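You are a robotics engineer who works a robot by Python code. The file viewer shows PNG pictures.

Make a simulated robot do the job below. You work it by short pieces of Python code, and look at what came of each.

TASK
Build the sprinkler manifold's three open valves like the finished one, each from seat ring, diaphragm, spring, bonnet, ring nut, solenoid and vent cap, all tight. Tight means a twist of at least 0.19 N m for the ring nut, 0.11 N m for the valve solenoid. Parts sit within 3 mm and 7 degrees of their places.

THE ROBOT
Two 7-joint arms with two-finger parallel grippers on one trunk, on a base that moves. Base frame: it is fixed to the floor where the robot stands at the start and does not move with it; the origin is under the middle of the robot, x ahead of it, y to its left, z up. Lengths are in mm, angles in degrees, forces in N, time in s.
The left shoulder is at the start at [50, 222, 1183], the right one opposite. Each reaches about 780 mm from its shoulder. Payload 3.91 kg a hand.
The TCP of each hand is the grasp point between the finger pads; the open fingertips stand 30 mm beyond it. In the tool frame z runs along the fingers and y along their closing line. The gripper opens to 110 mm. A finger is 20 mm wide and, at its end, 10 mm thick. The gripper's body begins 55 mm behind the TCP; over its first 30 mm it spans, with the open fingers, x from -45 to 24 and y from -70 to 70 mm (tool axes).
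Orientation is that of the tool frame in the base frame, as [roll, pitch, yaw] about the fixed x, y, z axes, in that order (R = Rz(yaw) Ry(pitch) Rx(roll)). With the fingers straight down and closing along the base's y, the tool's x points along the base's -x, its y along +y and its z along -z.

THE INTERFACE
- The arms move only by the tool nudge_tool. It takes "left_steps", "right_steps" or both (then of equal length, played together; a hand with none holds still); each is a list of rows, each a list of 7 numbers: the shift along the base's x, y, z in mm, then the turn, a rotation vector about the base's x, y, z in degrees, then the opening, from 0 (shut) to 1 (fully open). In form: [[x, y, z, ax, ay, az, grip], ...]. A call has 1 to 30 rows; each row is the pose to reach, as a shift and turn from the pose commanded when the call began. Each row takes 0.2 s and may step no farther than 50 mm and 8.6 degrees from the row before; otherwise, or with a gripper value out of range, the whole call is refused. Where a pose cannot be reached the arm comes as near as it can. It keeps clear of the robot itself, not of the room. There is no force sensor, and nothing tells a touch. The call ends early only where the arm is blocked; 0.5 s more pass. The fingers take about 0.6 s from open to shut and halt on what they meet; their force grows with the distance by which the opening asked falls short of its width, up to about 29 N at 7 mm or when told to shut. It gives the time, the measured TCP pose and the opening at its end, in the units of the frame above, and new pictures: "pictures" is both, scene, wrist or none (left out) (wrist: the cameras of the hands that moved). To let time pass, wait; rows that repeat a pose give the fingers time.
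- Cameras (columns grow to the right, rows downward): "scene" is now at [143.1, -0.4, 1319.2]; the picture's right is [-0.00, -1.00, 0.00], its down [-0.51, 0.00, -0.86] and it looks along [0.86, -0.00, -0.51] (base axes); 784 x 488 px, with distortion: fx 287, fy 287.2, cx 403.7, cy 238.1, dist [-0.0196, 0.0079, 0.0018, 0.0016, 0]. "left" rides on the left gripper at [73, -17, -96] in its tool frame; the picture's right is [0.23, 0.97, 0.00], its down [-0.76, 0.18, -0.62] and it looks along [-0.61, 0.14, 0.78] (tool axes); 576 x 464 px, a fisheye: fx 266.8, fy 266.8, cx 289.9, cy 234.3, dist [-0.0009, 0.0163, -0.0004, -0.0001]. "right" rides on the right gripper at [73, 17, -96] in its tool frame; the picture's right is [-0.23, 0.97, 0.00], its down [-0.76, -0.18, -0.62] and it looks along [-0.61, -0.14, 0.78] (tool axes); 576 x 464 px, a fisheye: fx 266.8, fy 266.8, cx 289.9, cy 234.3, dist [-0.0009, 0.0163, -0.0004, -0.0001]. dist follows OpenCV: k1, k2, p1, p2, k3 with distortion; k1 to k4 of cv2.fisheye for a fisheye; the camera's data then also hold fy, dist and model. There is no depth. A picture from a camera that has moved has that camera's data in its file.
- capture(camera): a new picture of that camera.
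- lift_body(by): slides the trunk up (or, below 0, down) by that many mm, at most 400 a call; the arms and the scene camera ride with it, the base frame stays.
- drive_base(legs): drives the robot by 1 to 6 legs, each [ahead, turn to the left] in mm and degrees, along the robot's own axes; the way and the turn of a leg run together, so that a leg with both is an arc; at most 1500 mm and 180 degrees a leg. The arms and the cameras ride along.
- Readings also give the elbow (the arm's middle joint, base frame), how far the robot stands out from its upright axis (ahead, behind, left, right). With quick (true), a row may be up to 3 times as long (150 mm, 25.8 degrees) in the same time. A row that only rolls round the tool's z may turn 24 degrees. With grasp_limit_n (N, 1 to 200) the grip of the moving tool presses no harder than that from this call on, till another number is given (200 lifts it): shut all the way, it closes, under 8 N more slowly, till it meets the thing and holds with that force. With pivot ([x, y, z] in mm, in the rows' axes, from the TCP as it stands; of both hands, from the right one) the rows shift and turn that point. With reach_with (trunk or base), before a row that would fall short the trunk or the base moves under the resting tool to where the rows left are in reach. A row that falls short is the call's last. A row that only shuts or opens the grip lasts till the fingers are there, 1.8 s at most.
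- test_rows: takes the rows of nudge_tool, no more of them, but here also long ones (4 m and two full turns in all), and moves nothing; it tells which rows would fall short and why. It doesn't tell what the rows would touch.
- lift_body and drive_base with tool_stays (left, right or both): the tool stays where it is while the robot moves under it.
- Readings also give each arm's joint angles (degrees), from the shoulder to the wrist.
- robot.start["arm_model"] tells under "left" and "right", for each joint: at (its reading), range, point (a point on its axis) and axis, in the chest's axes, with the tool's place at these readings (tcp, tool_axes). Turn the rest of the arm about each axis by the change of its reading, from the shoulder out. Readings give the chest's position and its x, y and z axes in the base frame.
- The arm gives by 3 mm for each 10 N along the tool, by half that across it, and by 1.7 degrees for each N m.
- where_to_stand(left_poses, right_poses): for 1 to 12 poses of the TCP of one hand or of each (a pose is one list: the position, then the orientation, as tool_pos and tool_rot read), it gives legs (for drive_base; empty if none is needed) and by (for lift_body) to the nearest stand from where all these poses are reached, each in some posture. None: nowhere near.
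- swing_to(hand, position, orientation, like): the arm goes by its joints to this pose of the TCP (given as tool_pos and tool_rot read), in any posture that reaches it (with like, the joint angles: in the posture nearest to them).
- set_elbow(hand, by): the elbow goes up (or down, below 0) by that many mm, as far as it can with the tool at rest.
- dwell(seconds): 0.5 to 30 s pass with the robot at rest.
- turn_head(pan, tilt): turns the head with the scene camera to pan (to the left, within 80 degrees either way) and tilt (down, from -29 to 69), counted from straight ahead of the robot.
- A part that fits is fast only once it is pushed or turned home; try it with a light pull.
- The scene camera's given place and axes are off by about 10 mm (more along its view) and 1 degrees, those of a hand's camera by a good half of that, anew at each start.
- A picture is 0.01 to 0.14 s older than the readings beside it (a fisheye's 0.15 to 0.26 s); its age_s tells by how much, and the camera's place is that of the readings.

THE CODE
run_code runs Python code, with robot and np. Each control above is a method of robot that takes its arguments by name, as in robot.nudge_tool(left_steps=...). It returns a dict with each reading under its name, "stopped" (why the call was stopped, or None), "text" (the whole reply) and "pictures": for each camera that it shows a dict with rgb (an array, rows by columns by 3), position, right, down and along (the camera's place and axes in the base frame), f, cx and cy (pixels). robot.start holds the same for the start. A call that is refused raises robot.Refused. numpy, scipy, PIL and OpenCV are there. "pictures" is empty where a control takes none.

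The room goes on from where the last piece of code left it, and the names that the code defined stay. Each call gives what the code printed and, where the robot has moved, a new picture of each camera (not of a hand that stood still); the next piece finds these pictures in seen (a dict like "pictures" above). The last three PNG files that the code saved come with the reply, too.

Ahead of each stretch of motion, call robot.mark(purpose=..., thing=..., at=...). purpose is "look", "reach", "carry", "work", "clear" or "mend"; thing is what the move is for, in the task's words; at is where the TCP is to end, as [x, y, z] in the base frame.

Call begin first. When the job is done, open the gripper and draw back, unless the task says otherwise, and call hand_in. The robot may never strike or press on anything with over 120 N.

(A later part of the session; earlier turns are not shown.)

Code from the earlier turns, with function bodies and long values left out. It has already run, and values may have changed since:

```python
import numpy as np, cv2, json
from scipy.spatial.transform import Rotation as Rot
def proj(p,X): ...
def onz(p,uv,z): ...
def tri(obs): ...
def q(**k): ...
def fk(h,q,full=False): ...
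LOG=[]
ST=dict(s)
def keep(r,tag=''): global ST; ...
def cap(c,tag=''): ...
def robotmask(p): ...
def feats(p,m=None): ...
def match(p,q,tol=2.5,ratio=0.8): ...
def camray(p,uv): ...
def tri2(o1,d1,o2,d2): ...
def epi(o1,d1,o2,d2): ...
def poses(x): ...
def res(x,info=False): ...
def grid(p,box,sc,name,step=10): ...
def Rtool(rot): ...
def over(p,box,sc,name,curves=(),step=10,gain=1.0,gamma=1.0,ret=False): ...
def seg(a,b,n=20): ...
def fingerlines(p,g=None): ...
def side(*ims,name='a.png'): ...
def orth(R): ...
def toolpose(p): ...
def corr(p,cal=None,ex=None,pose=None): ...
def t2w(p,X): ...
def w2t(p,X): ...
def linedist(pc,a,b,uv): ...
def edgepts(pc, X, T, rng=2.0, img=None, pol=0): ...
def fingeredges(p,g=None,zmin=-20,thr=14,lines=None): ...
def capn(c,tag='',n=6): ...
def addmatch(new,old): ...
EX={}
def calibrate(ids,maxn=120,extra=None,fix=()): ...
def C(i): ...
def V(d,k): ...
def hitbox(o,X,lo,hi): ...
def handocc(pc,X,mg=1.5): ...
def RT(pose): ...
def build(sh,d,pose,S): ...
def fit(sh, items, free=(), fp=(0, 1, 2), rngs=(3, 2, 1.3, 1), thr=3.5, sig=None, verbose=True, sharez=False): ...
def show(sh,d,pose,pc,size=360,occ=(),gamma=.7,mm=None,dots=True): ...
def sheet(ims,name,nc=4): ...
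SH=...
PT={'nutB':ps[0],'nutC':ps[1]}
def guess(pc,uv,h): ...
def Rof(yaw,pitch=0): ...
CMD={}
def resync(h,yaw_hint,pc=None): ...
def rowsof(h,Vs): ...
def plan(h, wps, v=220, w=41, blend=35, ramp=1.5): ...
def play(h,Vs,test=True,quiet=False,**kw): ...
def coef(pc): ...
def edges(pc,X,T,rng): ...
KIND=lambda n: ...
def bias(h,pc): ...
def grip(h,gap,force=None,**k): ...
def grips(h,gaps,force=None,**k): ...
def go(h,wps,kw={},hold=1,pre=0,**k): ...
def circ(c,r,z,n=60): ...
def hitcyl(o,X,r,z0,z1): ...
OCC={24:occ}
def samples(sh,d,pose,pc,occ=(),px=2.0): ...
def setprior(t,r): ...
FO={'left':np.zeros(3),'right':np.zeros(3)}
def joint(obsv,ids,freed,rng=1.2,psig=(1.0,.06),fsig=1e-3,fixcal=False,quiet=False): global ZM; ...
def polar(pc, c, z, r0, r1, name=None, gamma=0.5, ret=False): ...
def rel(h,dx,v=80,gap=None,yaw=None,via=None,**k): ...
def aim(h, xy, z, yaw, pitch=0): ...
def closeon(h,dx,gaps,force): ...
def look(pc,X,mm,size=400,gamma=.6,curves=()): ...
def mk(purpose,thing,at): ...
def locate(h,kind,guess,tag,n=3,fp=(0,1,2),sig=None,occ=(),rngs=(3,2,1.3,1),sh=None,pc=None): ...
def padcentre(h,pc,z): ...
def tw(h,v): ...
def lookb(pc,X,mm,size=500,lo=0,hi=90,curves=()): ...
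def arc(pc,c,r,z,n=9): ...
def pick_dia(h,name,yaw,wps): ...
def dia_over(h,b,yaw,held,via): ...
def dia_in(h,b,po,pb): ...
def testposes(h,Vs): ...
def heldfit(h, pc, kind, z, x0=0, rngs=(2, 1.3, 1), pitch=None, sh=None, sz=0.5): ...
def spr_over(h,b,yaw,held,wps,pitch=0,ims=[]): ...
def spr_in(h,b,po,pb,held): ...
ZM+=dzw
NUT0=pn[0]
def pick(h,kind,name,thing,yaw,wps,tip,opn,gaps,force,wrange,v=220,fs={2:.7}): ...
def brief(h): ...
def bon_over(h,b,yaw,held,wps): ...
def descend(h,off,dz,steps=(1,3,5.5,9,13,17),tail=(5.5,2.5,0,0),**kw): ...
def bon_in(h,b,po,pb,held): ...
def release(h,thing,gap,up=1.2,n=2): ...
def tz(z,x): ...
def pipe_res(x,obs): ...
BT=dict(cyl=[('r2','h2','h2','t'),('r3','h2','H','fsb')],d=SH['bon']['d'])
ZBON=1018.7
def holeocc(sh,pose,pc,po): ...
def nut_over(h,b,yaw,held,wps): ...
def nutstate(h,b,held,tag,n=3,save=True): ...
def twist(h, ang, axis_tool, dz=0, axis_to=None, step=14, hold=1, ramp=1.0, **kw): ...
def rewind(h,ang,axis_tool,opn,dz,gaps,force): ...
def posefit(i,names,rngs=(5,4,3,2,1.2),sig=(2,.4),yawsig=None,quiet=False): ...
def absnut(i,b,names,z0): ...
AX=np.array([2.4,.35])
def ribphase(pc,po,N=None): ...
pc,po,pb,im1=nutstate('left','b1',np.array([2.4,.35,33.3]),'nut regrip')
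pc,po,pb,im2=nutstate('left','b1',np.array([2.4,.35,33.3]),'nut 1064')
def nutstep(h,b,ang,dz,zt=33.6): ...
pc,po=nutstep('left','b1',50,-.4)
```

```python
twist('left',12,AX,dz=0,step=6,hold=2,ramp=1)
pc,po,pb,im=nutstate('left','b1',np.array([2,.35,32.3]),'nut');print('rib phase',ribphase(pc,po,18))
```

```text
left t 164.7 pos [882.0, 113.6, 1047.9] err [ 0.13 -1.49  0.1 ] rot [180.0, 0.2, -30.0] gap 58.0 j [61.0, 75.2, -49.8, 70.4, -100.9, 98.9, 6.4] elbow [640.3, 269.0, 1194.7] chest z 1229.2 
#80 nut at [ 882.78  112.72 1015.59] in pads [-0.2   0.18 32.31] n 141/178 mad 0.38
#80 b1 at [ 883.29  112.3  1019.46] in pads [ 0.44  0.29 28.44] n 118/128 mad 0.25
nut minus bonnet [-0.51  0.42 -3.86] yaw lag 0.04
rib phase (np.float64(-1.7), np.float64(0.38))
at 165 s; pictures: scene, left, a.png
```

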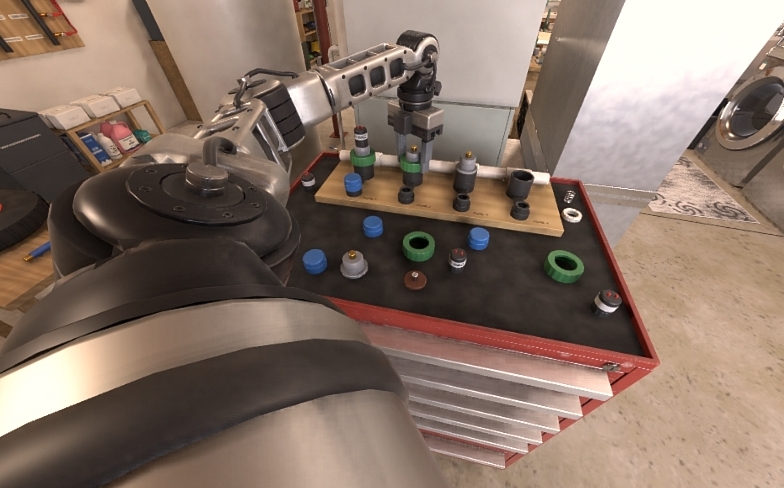

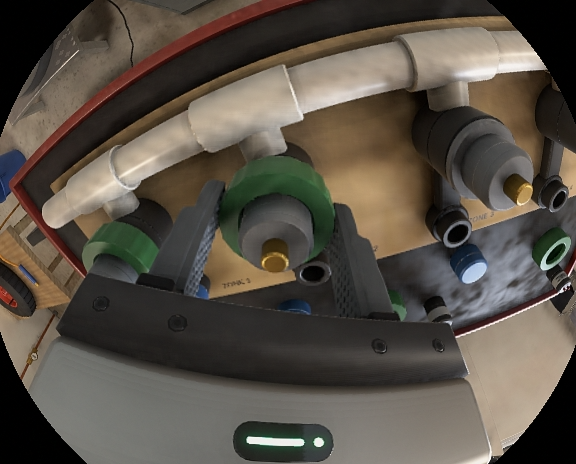

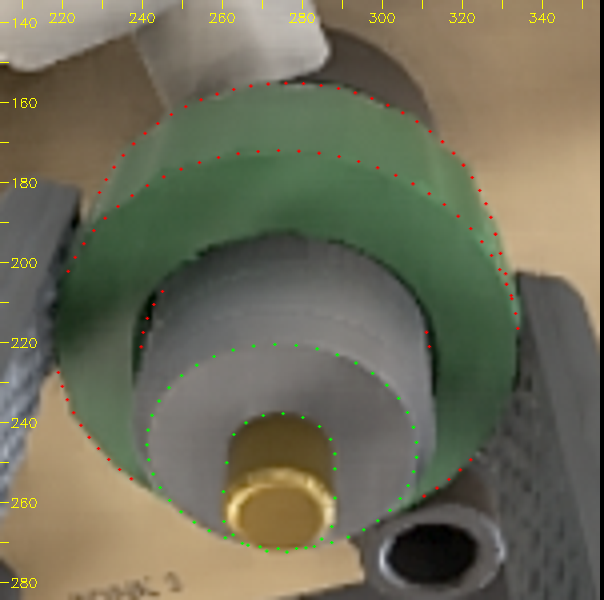

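```python
twist('left',10,AX,dz=0,step=5,hold=2,ramp=1,grasp_limit_n=13)
pc,po,pb,im=nutstate('left','b1',np.array([1.3,.35,32.3]),'nut');print('rib phase',ribphase(pc,po,18))
```

```text
left t 165.8 pos [881.4, 114.3, 1049.3] err [-0.76 -1.1   1.5 ] rot [179.9, 0.2, -39.0] gap 58.0 j [61.2, 75.3, -49.9, 70.3, -100.8, 98.9, -2.8] elbow [640.1, 267.5, 1199.3] chest z 1229.2 
#81 nut at [ 882.34  113.18 1016.49] in pads [-0.02  0.28 32.43] n 163/215 mad 0.25
#81 b1 at [ 882.64  112.98 1019.97] in pads [ 0.33  0.25 28.94] n 123/127 mad 0.13
nut minus bonnet [-0.3   0.2  -3.48] yaw lag 1.04
rib phase (np.float64(8.5), np.float64(0.23))
at 166 s; pictures: scene, left, a.png
```

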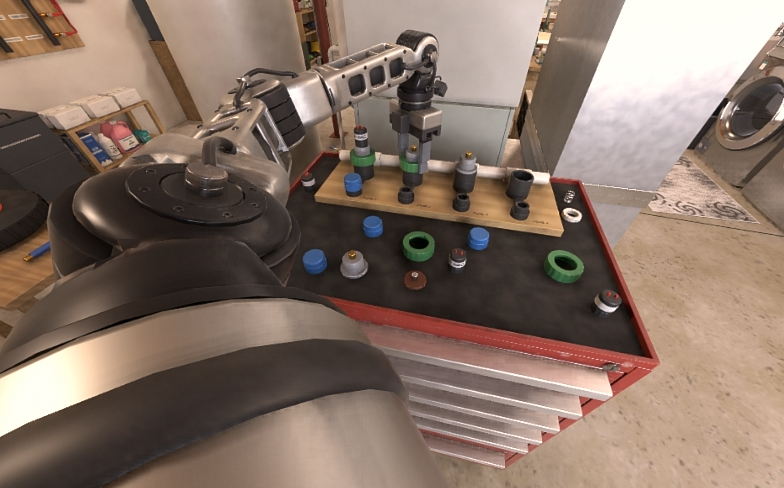

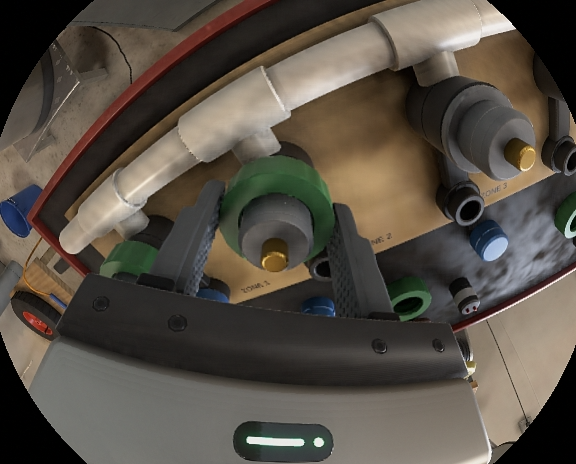

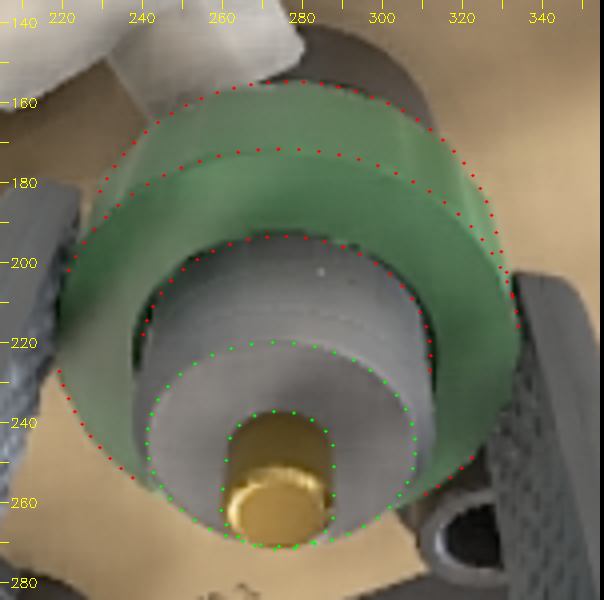

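```python
release('left','ring nut',70,.5)
c0=CMD['left']['v'];t_=PT['nutB']
held=pick('left','nut','nutB','ring nut',410,[(c0[0],c0[1],1125,c0[3]+10,70,0,130),(t_[0]+22,t_[1]+6,1085,400,70,0)],3.8,70,[65,61,52,52,52],8,(55,59.5))
c0=CMD['left']['v'];g=c0[4]
pc,po,pb=nut_over('left','b2',480,held,[(c0[0],c0[1],1085,420,g,0,120),(850,5,1130,476,g)])
```

```text
left t 171.3 pos [681.0, 55.5, 991.1] err [-0.53  0.   -0.22] rot [-180.0, 0.1, 49.8] gap 69.9 j [46.3, 91.5, -56.6, 123.5, -94.8, 80.9, 127.0] elbow [599.4, 329.3, 1230.2] chest z 1226.4 
#82 nutB pre at [683.61  56.41 956.43] in pads [ 1.13  0.64 34.57] n 292/343 mad 0.25
left t 173.1 pos [682.2, 56.3, 991.4] err [-0.19  0.48  0.08] rot [-179.9, 0.0, 49.8] gap 57.7 j [46.3, 91.5, -56.6, 123.3, -94.8, 80.9, 126.8] elbow [599.4, 329.3, 1230.2] chest z 1226.3 
#83 nutB held at [683.25  56.21 958.07] in pads [-0.72  0.3  33.1 ] n 245/301 mad 0.25
left t 177.0 pos [887.2, -5.8, 1075.1] err [ 0.16  0.2  -0.  ] rot [179.8, -0.1, 119.7] gap 57.7 j [75.0, 56.7, -54.7, 61.4, -108.8, 105.6, 163.8] elbow [669.9, 175.7, 1193.3] chest z 1229.2 
#84 nut over b2 at [ 886.69   -4.51 1042.85] in pads [ 0.06  0.19 32.41] n 249/306 mad 0.38
#84 b2 at [ 888.04   -5.5  1019.76] in pads [-1.49  0.79 55.5 ] n 61/109 mad 0.38
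offset [  1.34  -0.99 -23.09]
at 177 s; pictures: scene, left, a.png
```

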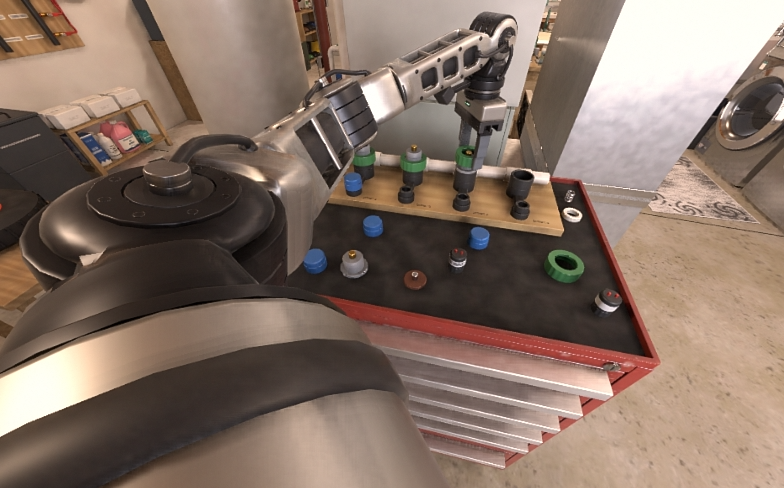

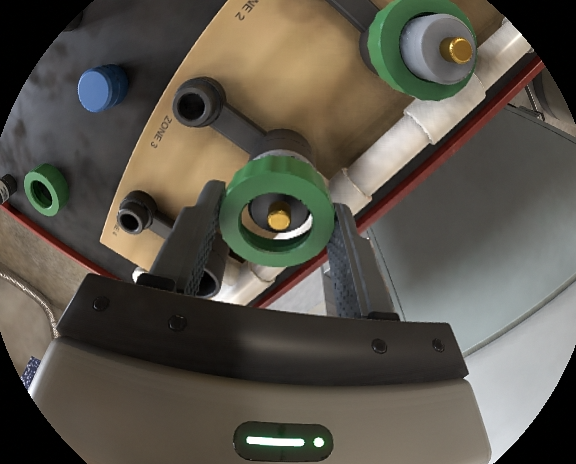

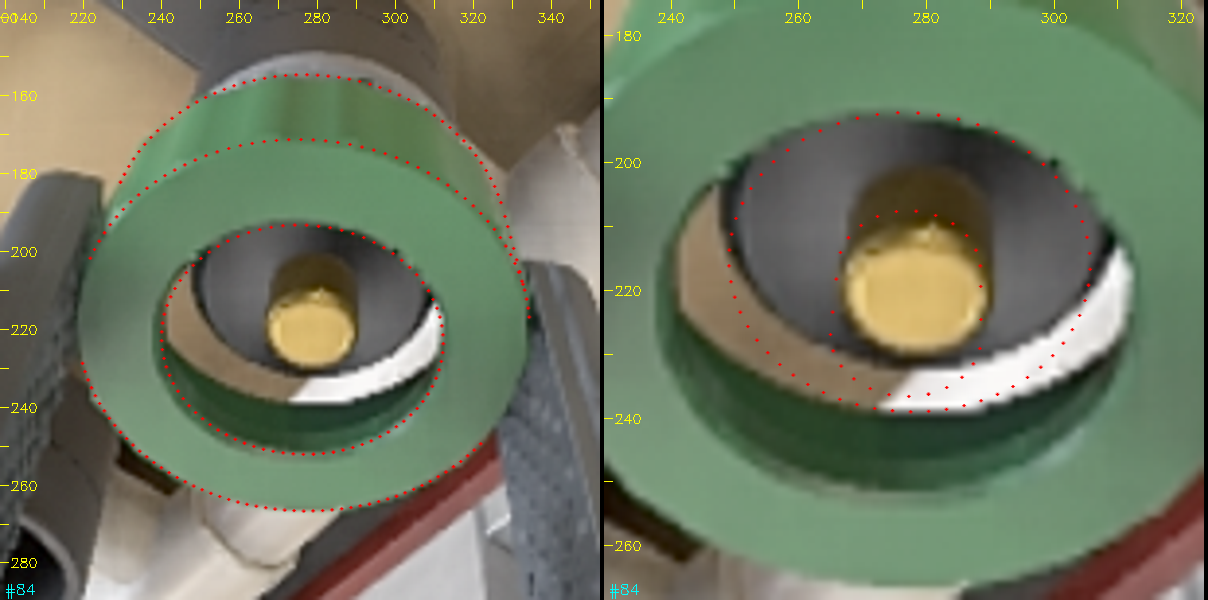

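```python
def studguess(pc,b):
    z=ZBON+38.5;u=proj(pc,[*PT[b][:2],z]).astype(int);im=pc['rgb'][u[1]-28:u[1]+28,u[0]-24:u[0]+24].astype(float)
    m=(im[...,0]>im[...,2]*1.75+4)&(im[...,0]>im[...,1]*1.05)
    n,lab,st,cen=cv2.connectedComponentsWithStats(m.astype(np.uint8));k=1+st[1:,4].argmax()
    X=onz(pc,cen[k]+[u[0]-24,u[1]-28],z);X[2]=ZBON;return X
BT2=dict(cyl=[('r2','h2','h2','f'),('r3','h2','H','fsb')],d=SH['bon']['d'])
g_=studguess(pc,'b2');print(g_)
_,pb=locate('left','bon',g_,'b2',pc=pc,sig={2:.7},rngs=(2,1.3,1),sh=BT2);print('offset',pb[:3]-po[:3])
side(show(BT2,BT['d'],pb,pc,600,mm=24))
```

```text
[ 886.91   -2.94 1018.7 ]
#84 b2 at [ 886.35   -2.15 1018.57] in pads [ 2.26  0.98 56.7 ] n 73/77 mad 0.25
offset [ -0.35   2.36 -24.29]
at 177 s; pictures: a.png
```

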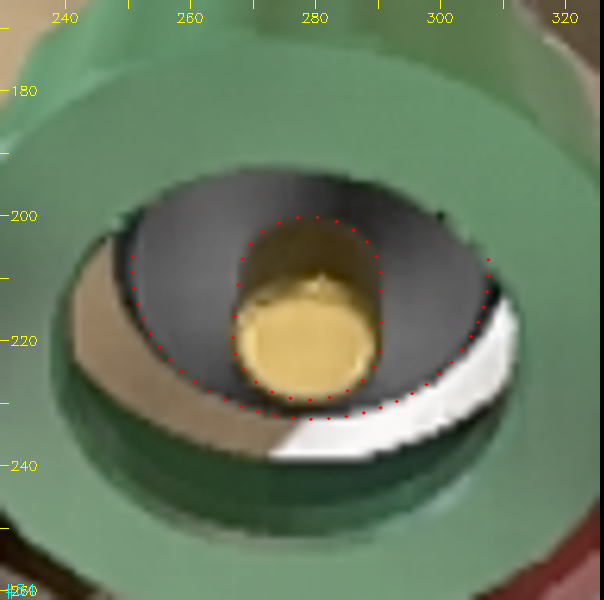

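```python
def nut_over(h,b,yaw,held,wps):
    g=CMD[h]['v'][4];tg=PT[b][:3]-Rof(yaw)@held;tg[2]=1042+held[2]
    mk('carry','ring nut',tg-[0,0,24])
    go(h,wps+[(tg[0],tg[1],tg[2]+40,yaw,g,0,120),(*tg,yaw,g,0,55)],v=200,ramp=2.5,blend=20)
    pc=corr(capn(h,'nut over',4))
    pc,po=locate(h,'nut',t2w(pc,held),'nut over '+b,pc=pc,rngs=(2,1.5,1,1),sig={2:.6},occ=[(PT[b],7,1050,1063)])
    _,pb=locate(h,'bon',studguess(pc,b),b,pc=pc,sig={2:.7},rngs=(2,1.3,1),sh=BT2);print('offset',pb[:3]-po[:3])
    side(show(SH['nut'],SH['nut']['d'],po,pc,600),show(BT2,BT['d'],pb,pc,600,mm=24))
    return pc,po,pb
off=pb[:3]-po[:3];held=w2t(pc,po[:3])
descend('left',off*.9,-23.2)
pc,po,pb,im1=nutstate('left','b2',held,'nut set');held=w2t(pc,po[:3])
dzz=po[2]-pb[2];assert .5<dzz<4.2 and np.hypot(*(po[:2]-pb[:2]))<1.2
AX=np.array([held[0],.3]);print('axis now',(CMD['left']['v'][:3]+Rof(480)@np.r_[AX,0])[:2])
mk('work','ring nut',CMD['left']['v'])
twist('left',331,AX,dz=-1.9,axis_to=PT['b2'][:2]+[.5,1.0],step=20,hold=2,ramp=1.5)
pc,po,pb,im2=nutstate('left','b2',held,'nut 331');side(im1,im2)
```

```text
left t 178.9 pos [886.0, -4.8, 1055.0] err [-0.73 -0.92  3.1 ] rot [179.8, 0.0, 119.7] gap 57.7 j [72.1, 57.3, -54.7, 62.0, -108.4, 102.6, 163.9] elbow [668.4, 181.6, 1185.1] chest z 1229.3 
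#85 nut set at [ 885.64   -3.39 1022.69] in pads [-0.16  0.01 32.34] n 209/249 mad 0.25
#85 b2 at [ 885.48   -3.15 1019.28] in pads [ 0.13 -0.03 35.75] n 111/122 mad 0.25
nut minus bonnet [ 0.17 -0.24  3.4 ] yaw lag -0.26
axis now [886.31  -2.56]
left t 183.2 pos [887.6, -3.1, 1052.2] err [-0.95  1.94  2.2 ] rot [180.0, -0.2, 149.2] gap 57.7 j [79.4, 59.1, -68.6, 61.2, -100.7, 98.2, -165.9] elbow [673.4, 181.4, 1205.2] chest z 1229.5 
#86 nut 331 at [ 886.71   -2.59 1020.1 ] in pads [-0.13  0.16 32.16] n 192/231 mad 0.25
#86 b2 at [ 884.76   -1.23 1022.15] in pads [ 2.26  0.33 30.12] n 94/127 mad 0.31
nut minus bonnet [ 1.96 -1.36 -2.04] yaw lag 0.20
at 183 s; pictures: scene, left, a.png
```

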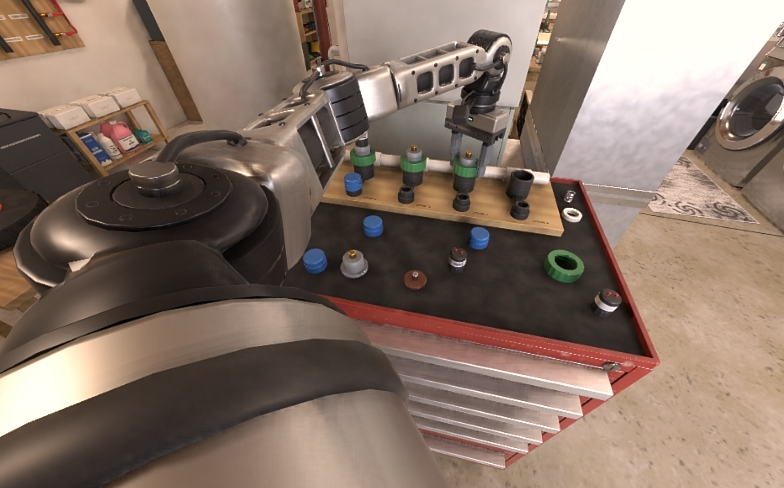

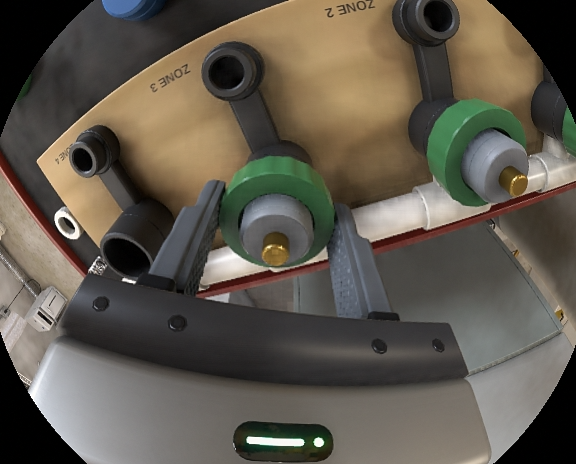

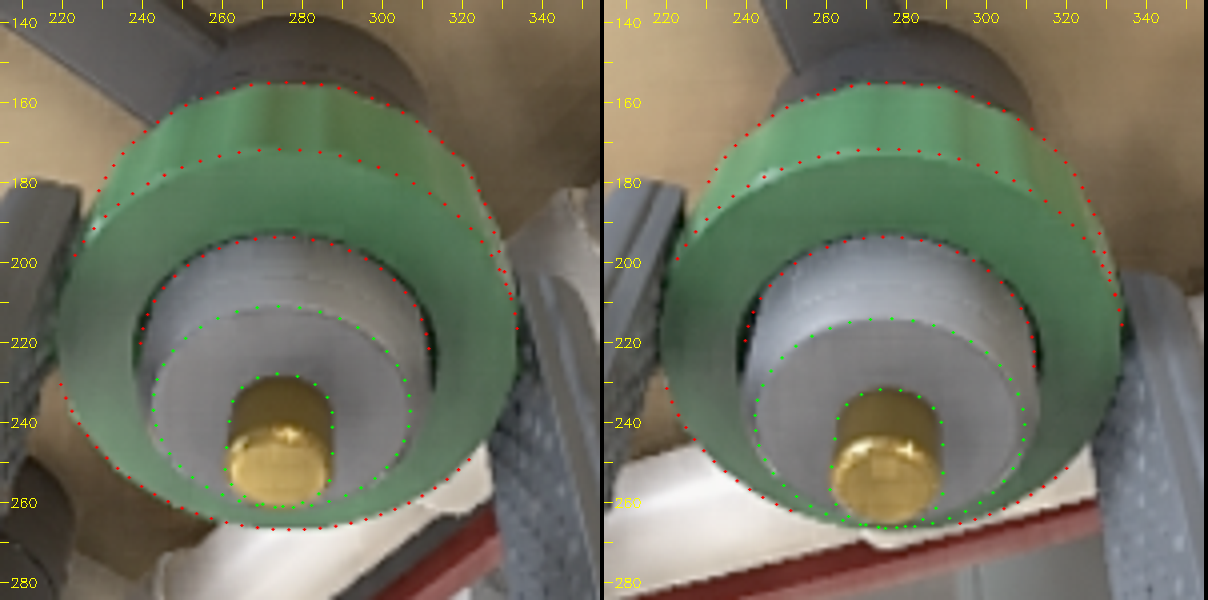

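```python
PT['nut1']=np.r_[PT['b1'][:2],NUT0[2],0,0]
def absnut(i,b,names,z0):
    OCC[i]=[(c,17.5,1030,1053) for c in(NUT0,PT['b1'],PT['b2'],PT[b])]+[(NUT0,14.5,1050,1092),(PT[b],6.5,1050,1062)]
    EX[i]=posefit(i,names,rngs=(4,3,2,1.2),sig=(1.5,.06),yawsig=2);pc=C(i)
    d,ps=fit(SH['nut'],[dict(pose=[*PT[b][:2],z0],views=[pc])],fp=(0,1,2),rngs=(3,2,1.3,1),sig={0:.3,1:.3})
    OCC[i]=[];d,p2=fit(BT,[dict(pose=[*PT[b][:2],ZBON],views=[pc])],fp=(0,1,2),rngs=(2,1.3,1),sig={0:.2,1:.2})
    print('   T',pc['T'],'nut in tool',w2t(pc,ps[0][:3]),'to go (deg)',round((ps[0][2]-NUT0[2])*180));return ps[0]
absnut(85,'b2',['v2','v3','capC','nut1','nutC'],1021.5)
absnut(86,'b2',['v1','v2','v3','nut1','b3'],1020)
absnut(81,'b1',['v2','v3','b3','capC','nut0'],1015)
```

```text
85 [ 1.05 -1.48 -1.88  0.01 -0.01  0.51] {'v2': 0.19, 'v3': 0.28, 'capC': 0.64, 'nut1': 0.43, 'nutC': 0.56}
{} [ 886.73   -4.87 1020.75] n 194 mad 0.29
{} [ 886.78   -5.2  1017.12] n 92 mad 0.34
   T [ 887.1    -6.16 1053.15] nut in tool [ 1.32  0.21 32.4 ] to go (deg) 1084
86 [ 0.14 -2.36 -0.89  0.01  0.01  0.35] {'v1': 0.14, 'v2': 0.22, 'v3': 0.44, 'nut1': 0.38, 'b3': 0.19}
{} [ 886.91   -4.98 1019.12] n 179 mad 0.25
{} [ 886.83   -4.65 1017.99] n 116 mad 0.30
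   T [ 887.95   -5.98 1051.37] nut in tool [ 1.31  0.34 32.25] to go (deg) 791
81 [ 0.72 -0.39 -0.64  0.03 -0.05  0.47] {'v2': 0.2, 'v3': 0.35, 'b3': 0.24, 'capC': 0.57, 'nut0': 0.16}
{} [ 883.11  112.8  1015.87] n 162 mad 0.26
{} [ 883.3   112.63 1019.23] n 122 mad 0.14
   T [ 882.27  114.01 1048.27] nut in tool [ 1.5   0.45 32.4 ] to go (deg) 205
at 183 s; pictures: none, as the robot has not moved
```

```python
def stroke(h,b,back,ang,dzback,dz,zt,tag,force=9,step=20,gaps=(61.5,52,52),opn=67):
    rewind(h,back,AX,opn,dzback,list(gaps),force)
    pc=corr(capn(h,'regrip',2));pc,po=locate(h,'nut',t2w(pc,[AX[0],AX[1],zt]),'regrip',pc=pc,rngs=(2,1.5,1,1),sig={2:.6},occ=[(PT[b],18,1030,1052.7)]);ph0=ribphase(pc,po,18)
    twist(h,ang,AX,dz=dz,step=step,hold=2,ramp=1.5)
    pc,po,pb,im=nutstate(h,b,w2t(pc,po[:3]),tag);print('rib phase before, after',ph0,ribphase(pc,po,18));return pc,po,im
AX=np.array([1.5,.3])
pc,po,im1=stroke('left','b2',334,334,1.6,-2.4,32.8,'nut 665')
assert (Rot.from_matrix(pc['Rt']).as_euler('xyz',degrees=True)[2]-CMD['left']['v'][3]+180)%360-180<.5
pc,po,im2=stroke('left','b2',334,334,.8,-2.4,32.8,'nut 999');side(im1,im2)
absnut(pc['i'],'b2',['v1','v2','v3','nut1','b3'],1015.4)
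```

```text
left t 189.0 pos [887.2, -5.0, 1051.3] err [-0.78  0.43 -0.3 ] rot [179.9, 0.0, 123.1] gap 58.0 j [74.6, 57.5, -58.1, 61.5, -106.7, 102.3, 167.5] elbow [671.0, 177.1, 1185.3] chest z 1221.4 
#87 regrip at [ 885.83   -2.93 1019.65] in pads [ 1.22 -0.   32.01] n 185/218 mad 0.25
left t 193.5 pos [890.6, -4.3, 1049.9] err [2.05 0.74 0.7 ] rot [179.9, 0.2, 148.9] gap 58.0 j [80.9, 59.2, -70.0, 61.1, -100.1, 98.2, -166.3] elbow [673.1, 183.0, 1204.9] chest z 1221.4 
#88 nut 665 at [ 888.77   -3.29 1017.47] in pads [ 0.72  0.36 32.37] n 171/198 mad 0.38
#88 b2 at [ 887.25   -2.38 1019.9 ] in pads [ 2.48  0.37 29.93] n 114/128 mad 0.19
nut minus bonnet [ 1.52 -0.92 -2.43] yaw lag -0.15
rib phase before, after (np.float64(5.5), np.float64(0.37)) (np.float64(5.8), np.float64(0.35))
left t 198.9 pos [887.0, -4.7, 1049.7] err [-0.98  0.73 -0.3 ] rot [180.0, 0.0, 123.0] gap 58.5 j [73.6, 57.4, -56.9, 61.5, -107.3, 102.2, 167.1] elbow [673.0, 178.5, 1185.5] chest z 1223.7 
#89 regrip at [ 886.78   -2.97 1017.61] in pads [ 0.4   0.21 31.97] n 182/219 mad 0.37
left t 203.2 pos [888.0, -4.8, 1048.7] err [-0.55  0.24  1.1 ] rot [179.9, 0.1, 148.7] gap 58.5 j [80.2, 59.2, -69.6, 61.3, -100.3, 98.0, -166.3] elbow [675.2, 184.2, 1201.0] chest z 1223.7 
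#90 nut 999 at [ 886.81   -3.43 1016.65] in pads [ 0.38  0.22 32.1 ] n 187/229 mad 0.25
#90 b2 at [ 886.06   -2.74 1020.26] in pads [ 1.38  0.43 28.48] n 120/128 mad 0.13
nut minus bonnet [ 0.76 -0.69 -3.62] yaw lag -0.30
rib phase before, after (np.float64(-9.1), np.float64(0.34)) (np.float64(-9.7), np.float64(0.29))
90 [ 0.03 -1.45 -1.14  0.03  0.03  0.27] {'v1': 0.15, 'v2': 0.22, 'v3': 0.44, 'nut1': 0.42, 'b3': 0.18}
{} [ 886.95   -4.89 1015.35] n 186 mad 0.28
{} [ 886.48   -4.38 1018.63] n 123 mad 0.21
   T [ 888.16   -6.23 1047.61] nut in tool [ 1.77  0.44 32.25] to go (deg) 113
at 203 s; pictures: scene, left, a.png
```

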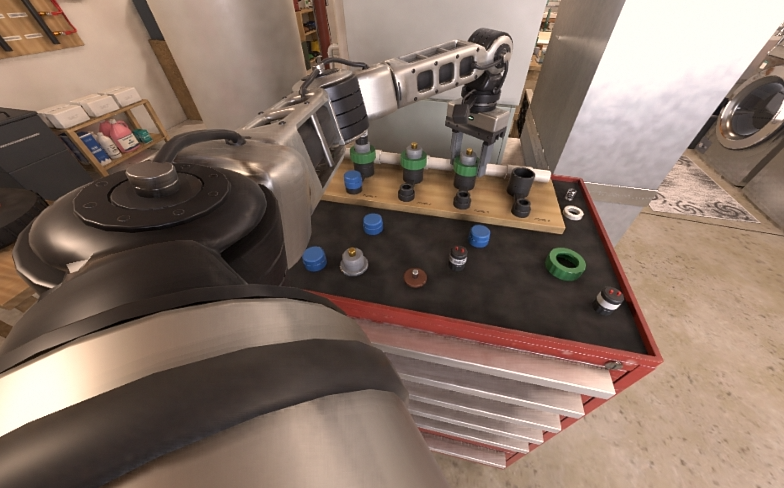

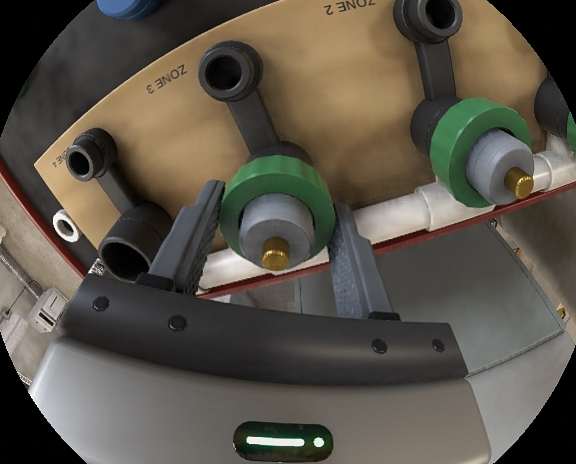

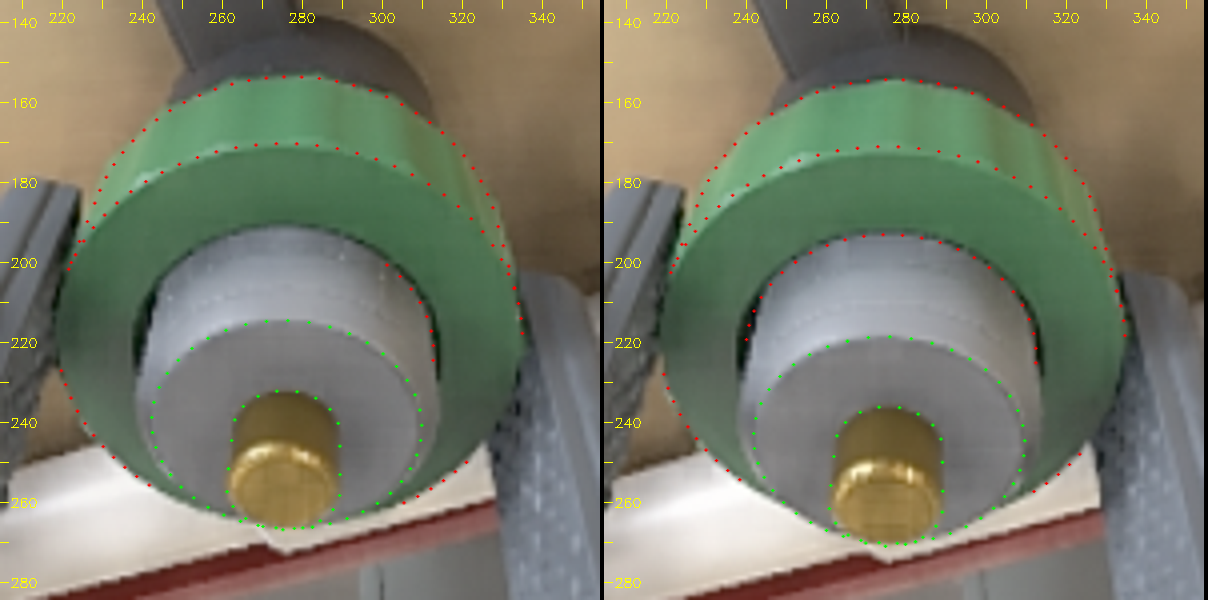

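```python
pc,po,im1=stroke('left','b2',334,113,1.0,-.8,33,'nut 1112',force=12,step=13,gaps=(61.5,52,52,52))
```

```text
left t 209.1 pos [888.0, -5.7, 1050.0] err [ 0.02 -0.27  1.4 ] rot [179.9, 0.0, 122.9] gap 58.4 j [74.5, 57.4, -57.9, 61.2, -106.8, 102.3, 167.0] elbow [670.4, 177.5, 1182.4] chest z 1219.5 
#91 regrip at [ 887.09   -3.69 1016.52] in pads [ 0.88  0.18 33.09] n 168/214 mad 0.37
left t 211.8 pos [884.9, -4.9, 1047.6] err [-0.99 -0.92 -0.2 ] rot [-180.0, -0.2, 10.2] gap 57.9 j [76.7, 58.9, -62.7, 62.5, -103.6, 100.6, 55.5] elbow [672.1, 182.9, 1190.3] chest z 1219.5 
#92 nut 1112 at [ 887.1    -5.14 1015.46] in pads [ 0.3   0.2  32.31] n 147/182 mad 0.37
#92 b2 at [ 885.64   -4.78 1017.48] in pads [-1.07 -0.41 30.29] n 116/126 mad 0.37
nut minus bonnet [ 1.46 -0.36 -2.02] yaw lag 0.22
rib phase before, after (np.float64(-3.2), np.float64(0.39)) (np.float64(5.6), np.float64(0.21))
at 212 s; pictures: scene, left, a.png
```

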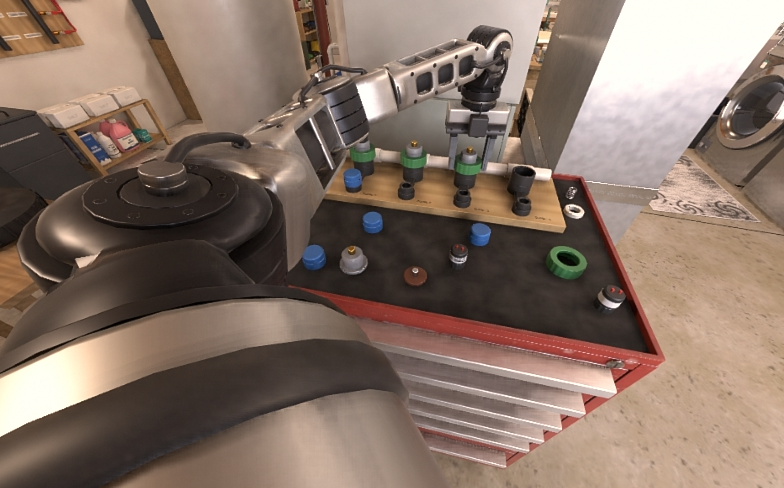

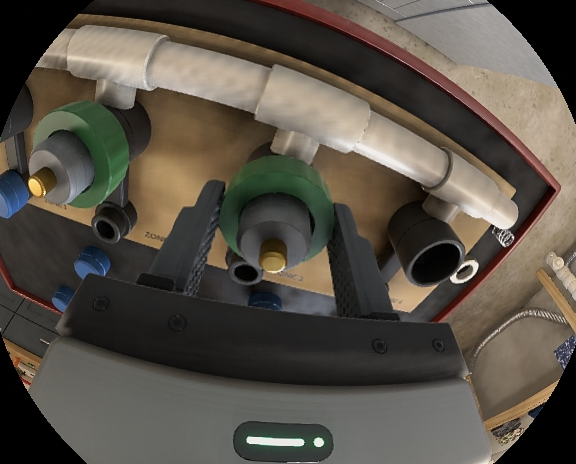

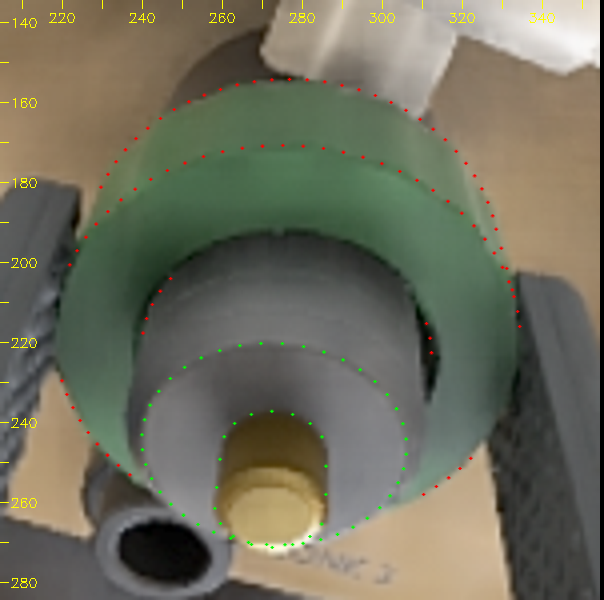

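```python
twist('left',9,AX,dz=0,step=5,hold=2,ramp=1,grasp_limit_n=13)
pc,po,pb,im=nutstate('left','b2',np.array([1.7,.35,32.3]),'nut');print('rib phase',ribphase(pc,po,18))
```

```text
left t 212.9 pos [885.2, -4.7, 1047.6] err [-0.71 -0.96 -0.2 ] rot [179.9, -0.1, 2.1] gap 58.3 j [76.9, 58.9, -63.0, 62.4, -103.4, 100.6, 47.2] elbow [672.9, 184.0, 1191.6] chest z 1219.5 
#93 nut at [ 887.25   -4.85 1015.63] in pads [ 0.21  0.18 32.19] n 177/226 mad 0.37
#93 b2 at [ 886.89   -4.21 1019.38] in pads [-0.12 -0.46 28.44] n 113/128 mad 0.25
nut minus bonnet [ 0.36 -0.64 -3.75] yaw lag 1.14
rib phase (np.float64(-6.6), np.float64(0.22))
at 213 s; pictures: scene, left, a.png
```

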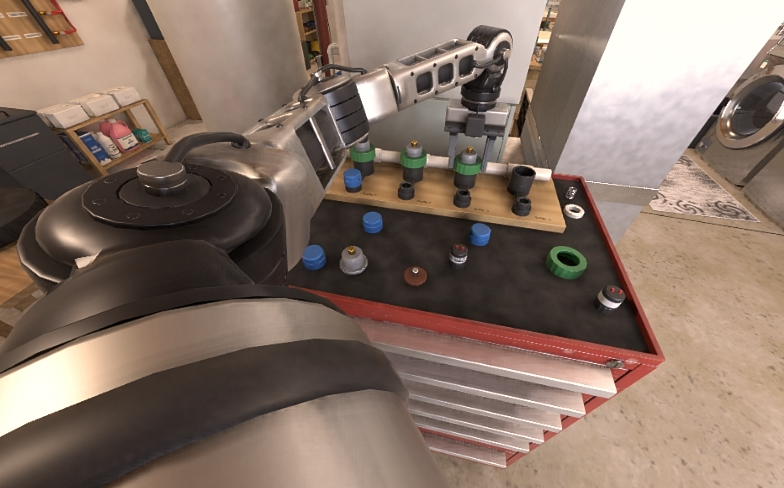

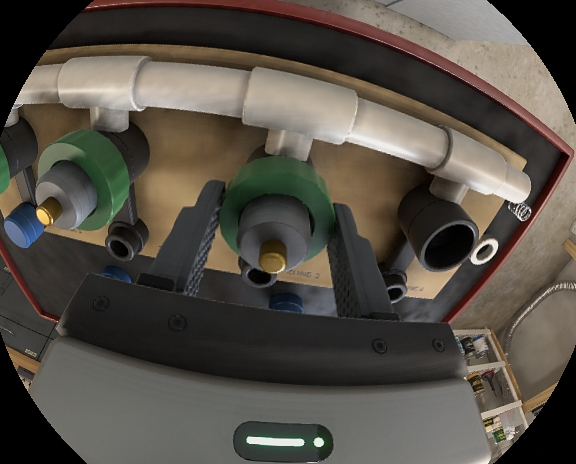

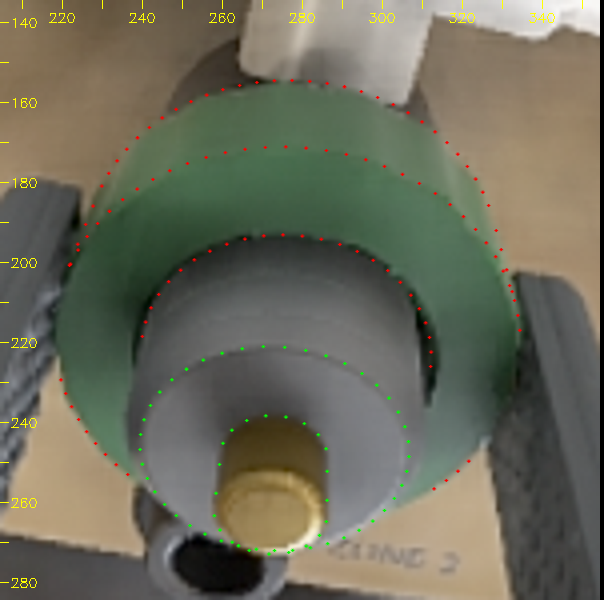

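```python
for i,ns in {57:['capC','nutC','nutB','v3'],58:['capC','nutC','nutB','v3'],67:['capA','bonA','capB'],82:['capB','capA','capC','bonA']}.items():
    EX[i]=posefit(i,ns,rngs=(4,3,2,1.2),sig=(1.5,.06))
SH['sol']=dict(cyl=[('R1',0,'h1','bs'),('R','h1','l0',''),('RL','l0','l1','nbs'),('R','l1','H1','s'),('Rt','H1','H','t')],d=dict(R1=12.6,h1=10,R=13.6,RL=14,l0=16.5,l1=28,H1=33.5,Rt=12,H=35.7))
print(tri([(C(19),(535.5,133.5)),(C(17),(468.5,105)),(C(58),(186,136))]))
print(tri([(C(35),(110.5,218.5)),(C(14),(538,183))]))
gB=tri([(C(19),(535.5,133.5)),(C(17),(468.5,105)),(C(58),(186,136))])[0];gA=onz(C(35),(110.5,218.5),gB[2]);gC=onz(C(9),(236,208.5),gB[2]);print(gA,gC)
its=[dict(pose=[*gB[:2],ZM],views=[C(i) for i in(17,19,24,58,11,14,46)]),dict(pose=[*gA[:2],ZM],views=[C(i) for i in(35,29,67,14,8)]),dict(pose=[*gC[:2],ZM],views=[C(i) for i in(9,11,14,15,16)])]
d,ps=fit(SH['sol'],its,fp=(0,1),free=['R1','R','RL','l0','l1','Rt','H'],rngs=(3,2,1.5,1.3,1))
SH['sol']['d']=d;PT.update(zip(['solB','solA','solC'],ps))
sheet([show(SH['sol'],d,PT[n],C(i),400,gamma=.55,mm=28) for n,i in(('solB',19),('solB',17),('solB',58),('solB',11),('solA',35),('solA',67),('solC',9),('solC',16))],'a.png')
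```

```text
57 [-0.75  0.81 -0.58  0.02 -0.05  0.06] {'capC': 0.51, 'nutC': 0.41, 'nutB': 0.37, 'v3': 0.48}
58 [-0.77  1.09 -1.15  0.01 -0.04  0.06] {'capC': 0.54, 'nutC': 0.39, 'nutB': 0.36, 'v3': 0.34}
67 [-0.33 -1.53  1.79  0.    0.03  0.05] {'capA': 0.3, 'bonA': 0.15, 'capB': 0.2}
82 [-1.26  0.27  0.57 -0.03 -0.04  0.01] {'capB': 0.27, 'capA': 0.07, 'capC': 0.37, 'bonA': 0.41}
(array([655.95, -15.75, 993.69]), [array([0.2, 1.1]), array([-1. , -0.6]), array([-1.2,  0.2])])
(array([813.46, 344.46, 992.41]), [array([-0.4, -2.4]), array([ 0.5, -0.2])])
[812.57 344.97 993.69] [ 625.08 -241.51  993.69]
{'R1': 13.0, 'R': 13.49, 'RL': 14.31, 'l0': 18.15, 'l1': 30.34, 'Rt': 13.69, 'H': 36.35} [656.41 -16.05 957.52] [813.25 345.39 957.52] [ 626.25 -243.51  957.52] n 1418 mad 0.22
at 213 s; pictures: a.png
```

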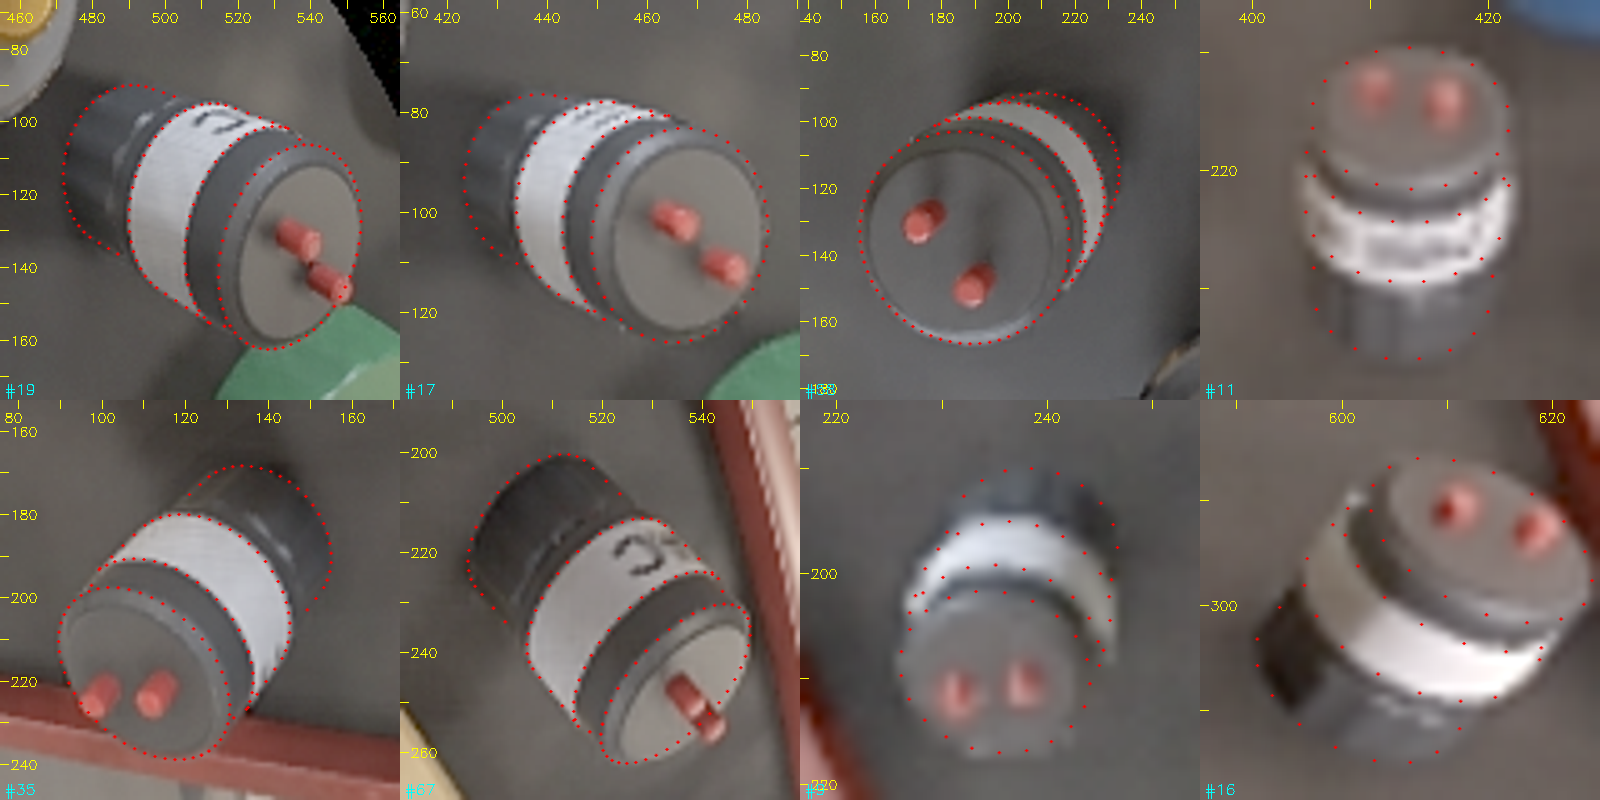

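```python
release('left','ring nut',70,.5)
c0=CMD['left']['v'];t_=PT['solB']
held=pick('left','sol','solB','solenoid',415,[(c0[0],c0[1],1125,c0[3]+8,66,0,130),(t_[0]+22,t_[1]+2,1105,408,42,0)],12,40,[35.5,31.5,22,22,22],7,(26,30))
BT3=dict(cyl=[('r2','h2','h2','n'),('r3','h2','H','fsb')],d=SH['bon']['d'])
def sol_over(h,b,yaw,held,wps):
    g=CMD[h]['v'][4];tg=PT[b][:3]-Rof(yaw)@held;tg[2]=ZBON+43.1+26+held[2]
    mk('carry','solenoid',tg-[0,0,30])
    go(h,wps+[(tg[0],tg[1],tg[2]+16,yaw,g,0,100),(*tg,yaw,g,0,40)],v=200,ramp=2.5,blend=20,hold=2)
    pc=corr(capn(h,'sol over',4))
    pc,po=locate(h,'sol',t2w(pc,held),'sol over '+b,pc=pc,rngs=(2,1.5,1,1),sig={2:.5})
    oc=[(po,14.3,po[2]-.5,po[2]+37)]
    g_=studguess(pc,b);g2=np.r_[PT[b][:2],ZBON];e=w2t(pc,g2);e[1]=w2t(pc,g_)[1];g2=t2w(pc,e)
    _,pb=locate(h,'bon',g2,b,pc=pc,sig={2:.7},rngs=(4,3,2,1.3,1),sh=BT3,occ=oc);print('offset',pb[:3]-po[:3])
    side(show(SH['sol'],SH['sol']['d'],po,pc,600),show(BT3,BT['d'],pb,pc,600,mm=28,occ=oc))
    return pc,po,pb
c0=CMD['left']['v'];g=c0[4]
pc,po,pb=sol_over('left','b2',481,held,[(c0[0],c0[1],1110,425,g,0,130),(845,-8,1160,477,g)])
```

```text
left t 217.0 pos [653.8, -16.7, 998.2] err [-1.61  0.48 -1.32] rot [-179.9, -0.2, 54.9] gap 41.0 j [61.6, 76.0, -65.6, 123.8, -97.3, 91.2, 145.8] elbow [640.3, 269.9, 1186.5] chest z 1221.7 
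#94 solB pre at [656.06 -14.64 955.78] in pads [ 1.63  0.29 42.92] n 172/191 mad 0.25
left t 218.8 pos [655.1, -18.4, 998.8] err [-1.13 -2.04 -0.72] rot [-179.9, -0.2, 54.9] gap 27.5 j [61.6, 76.1, -65.6, 123.6, -97.3, 91.1, 145.6] elbow [640.3, 269.9, 1186.5] chest z 1221.7 
#95 solB held at [655.56 -15.13 955.69] in pads [ 0.89 -2.08 43.3 ] n 55/147 mad 0.50
left t 222.9 pos [889.1, -5.6, 1130.7] err [-0.81  0.56 -0.4 ] rot [179.8, 0.1, 120.7] gap 27.5 j [90.3, 56.5, -68.7, 57.3, -102.0, 108.0, 164.1] elbow [673.1, 167.1, 1236.4] chest z 1227.1 
#96 sol over b2 at [ 888.55   -4.92 1087.82] in pads [-0.23 -0.46 43.25] n 112/135 mad 0.50
#96 b2 at [ 886.32   -2.57 1018.81] in pads [  3.09  -1.41 112.25] n 34/39 mad 0.12
offset [ -2.22   2.35 -69.01]
at 223 s; pictures: scene, left, a.png
```

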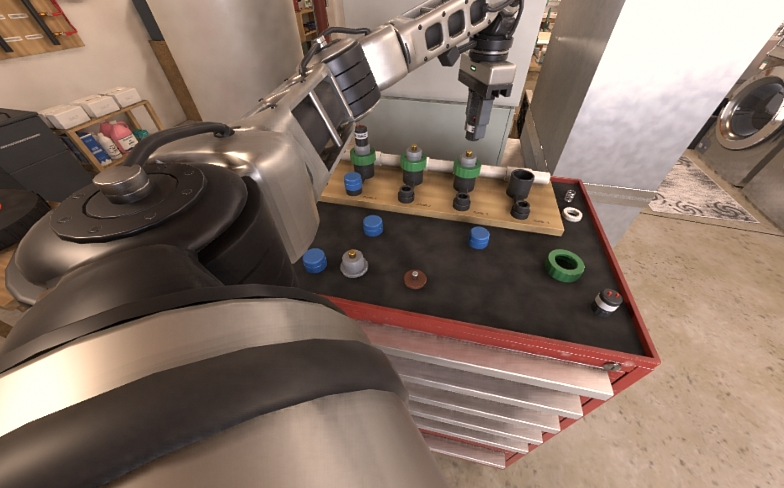

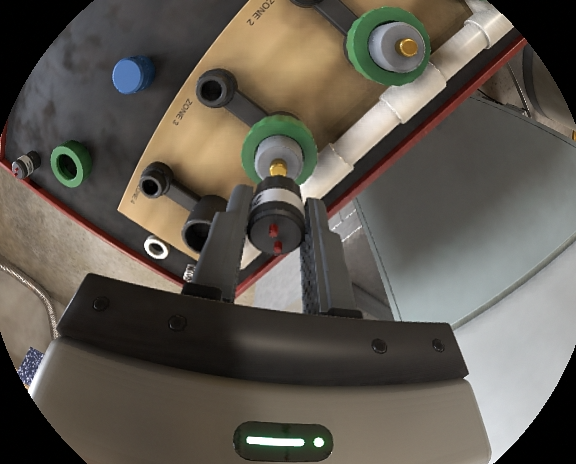

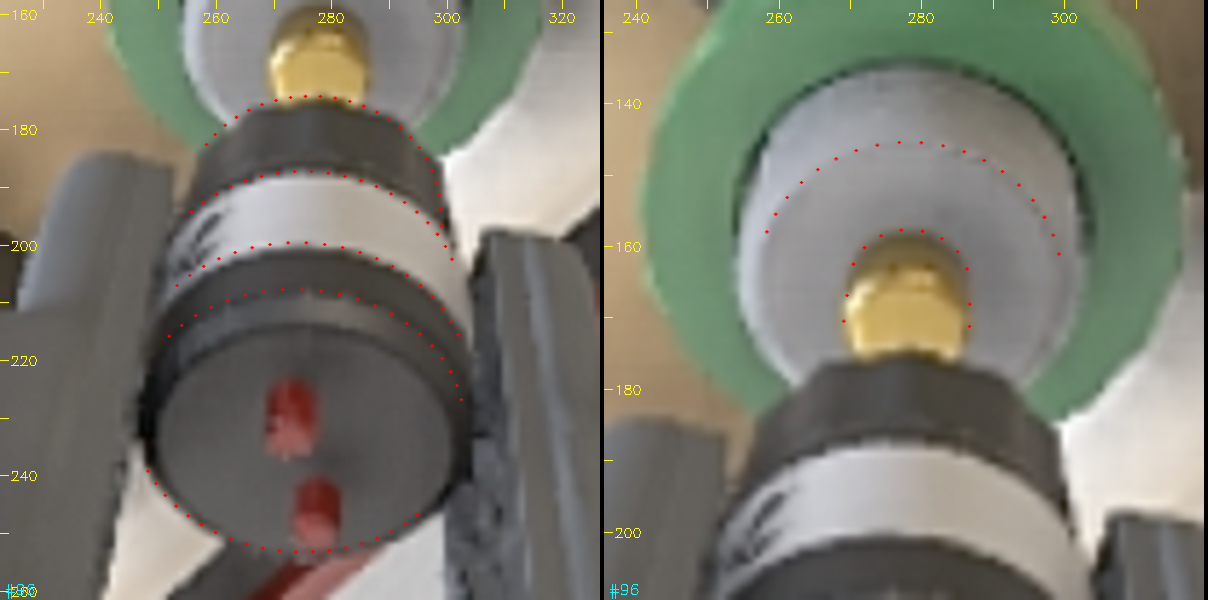

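```python
SOLH=dict(cyl=[('R1',0,'h1','b'),('R','h1','l0',''),('RL','l0','l1','nb'),('R','l1','H1',''),('Rt','H1','H','f')],circ=[('Rc','Hc')],d=dict(SH['sol']['d'],Rc=12.0,Hc=37.0))
d,ps=fit(SOLH,[dict(pose=PT['solB'],views=[C(19),C(17),C(58)]),dict(pose=PT['solA'],views=[C(35),C(67)])],fp=(0,1),free=['Rc','Hc'],rngs=(1.5,1.3,1));SOLH['d']=d
p94=corr(LOG[94]);p95=corr(LOG[95])
for q_ in(p94,p95,pc):
    for x0,z0 in((0,42),(1,42.5),(-1,43)):
        d,ps=fit(SOLH,[dict(pose=t2w(q_,FO['left']+[x0,.2,z0]),views=[q_])],fp=(0,1,2),rngs=(2,1.3,1),sig={2:1.5},verbose=False);print(q_['i'],w2t(q_,ps[0][:3])-FO['left'],end=' ')
    d,p5=fit(SOLH,[dict(pose=ps[0],views=[q_])],fp=(0,1,2,3,4),rngs=(1.3,1),sig={2:1});print(w2t(q_,p5[0][:3])-FO['left'])
side(show(SOLH,d,ps[0],pc,600),show(SOLH,d,p5[0],pc,600))
```

```text
{'Rc': 11.92, 'Hc': 37.38} [656.42 -16.09 957.52] [813.3  345.35 957.52] n 802 mad 0.24
94 [-0.06  0.43 44.19] 94 [ 1.36  0.32 43.44] 94 [ 0.22  0.37 43.64] {} [656.15 -15.43 954.28   1.06  -1.36] n 144 mad 0.25
[ 1.04  0.82 44.42]
95 [ 0.48  0.21 41.36] 95 [ 0.38  0.21 41.53] 95 [ 0.47  0.21 41.37] {} [657.01 -16.56 957.59   0.45   0.32] n 144 mad 0.15
[ 0.55 -0.07 41.39]
96 [ 0.54  0.04 41.51] 96 [ 0.57  0.06 41.47] 96 [ 0.54  0.05 41.52] {} [ 888.62   -3.96 1089.65   -0.03   -0.13] n 160 mad 0.19
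[ 0.55  0.1  41.42]
at 223 s; pictures: a.png
```

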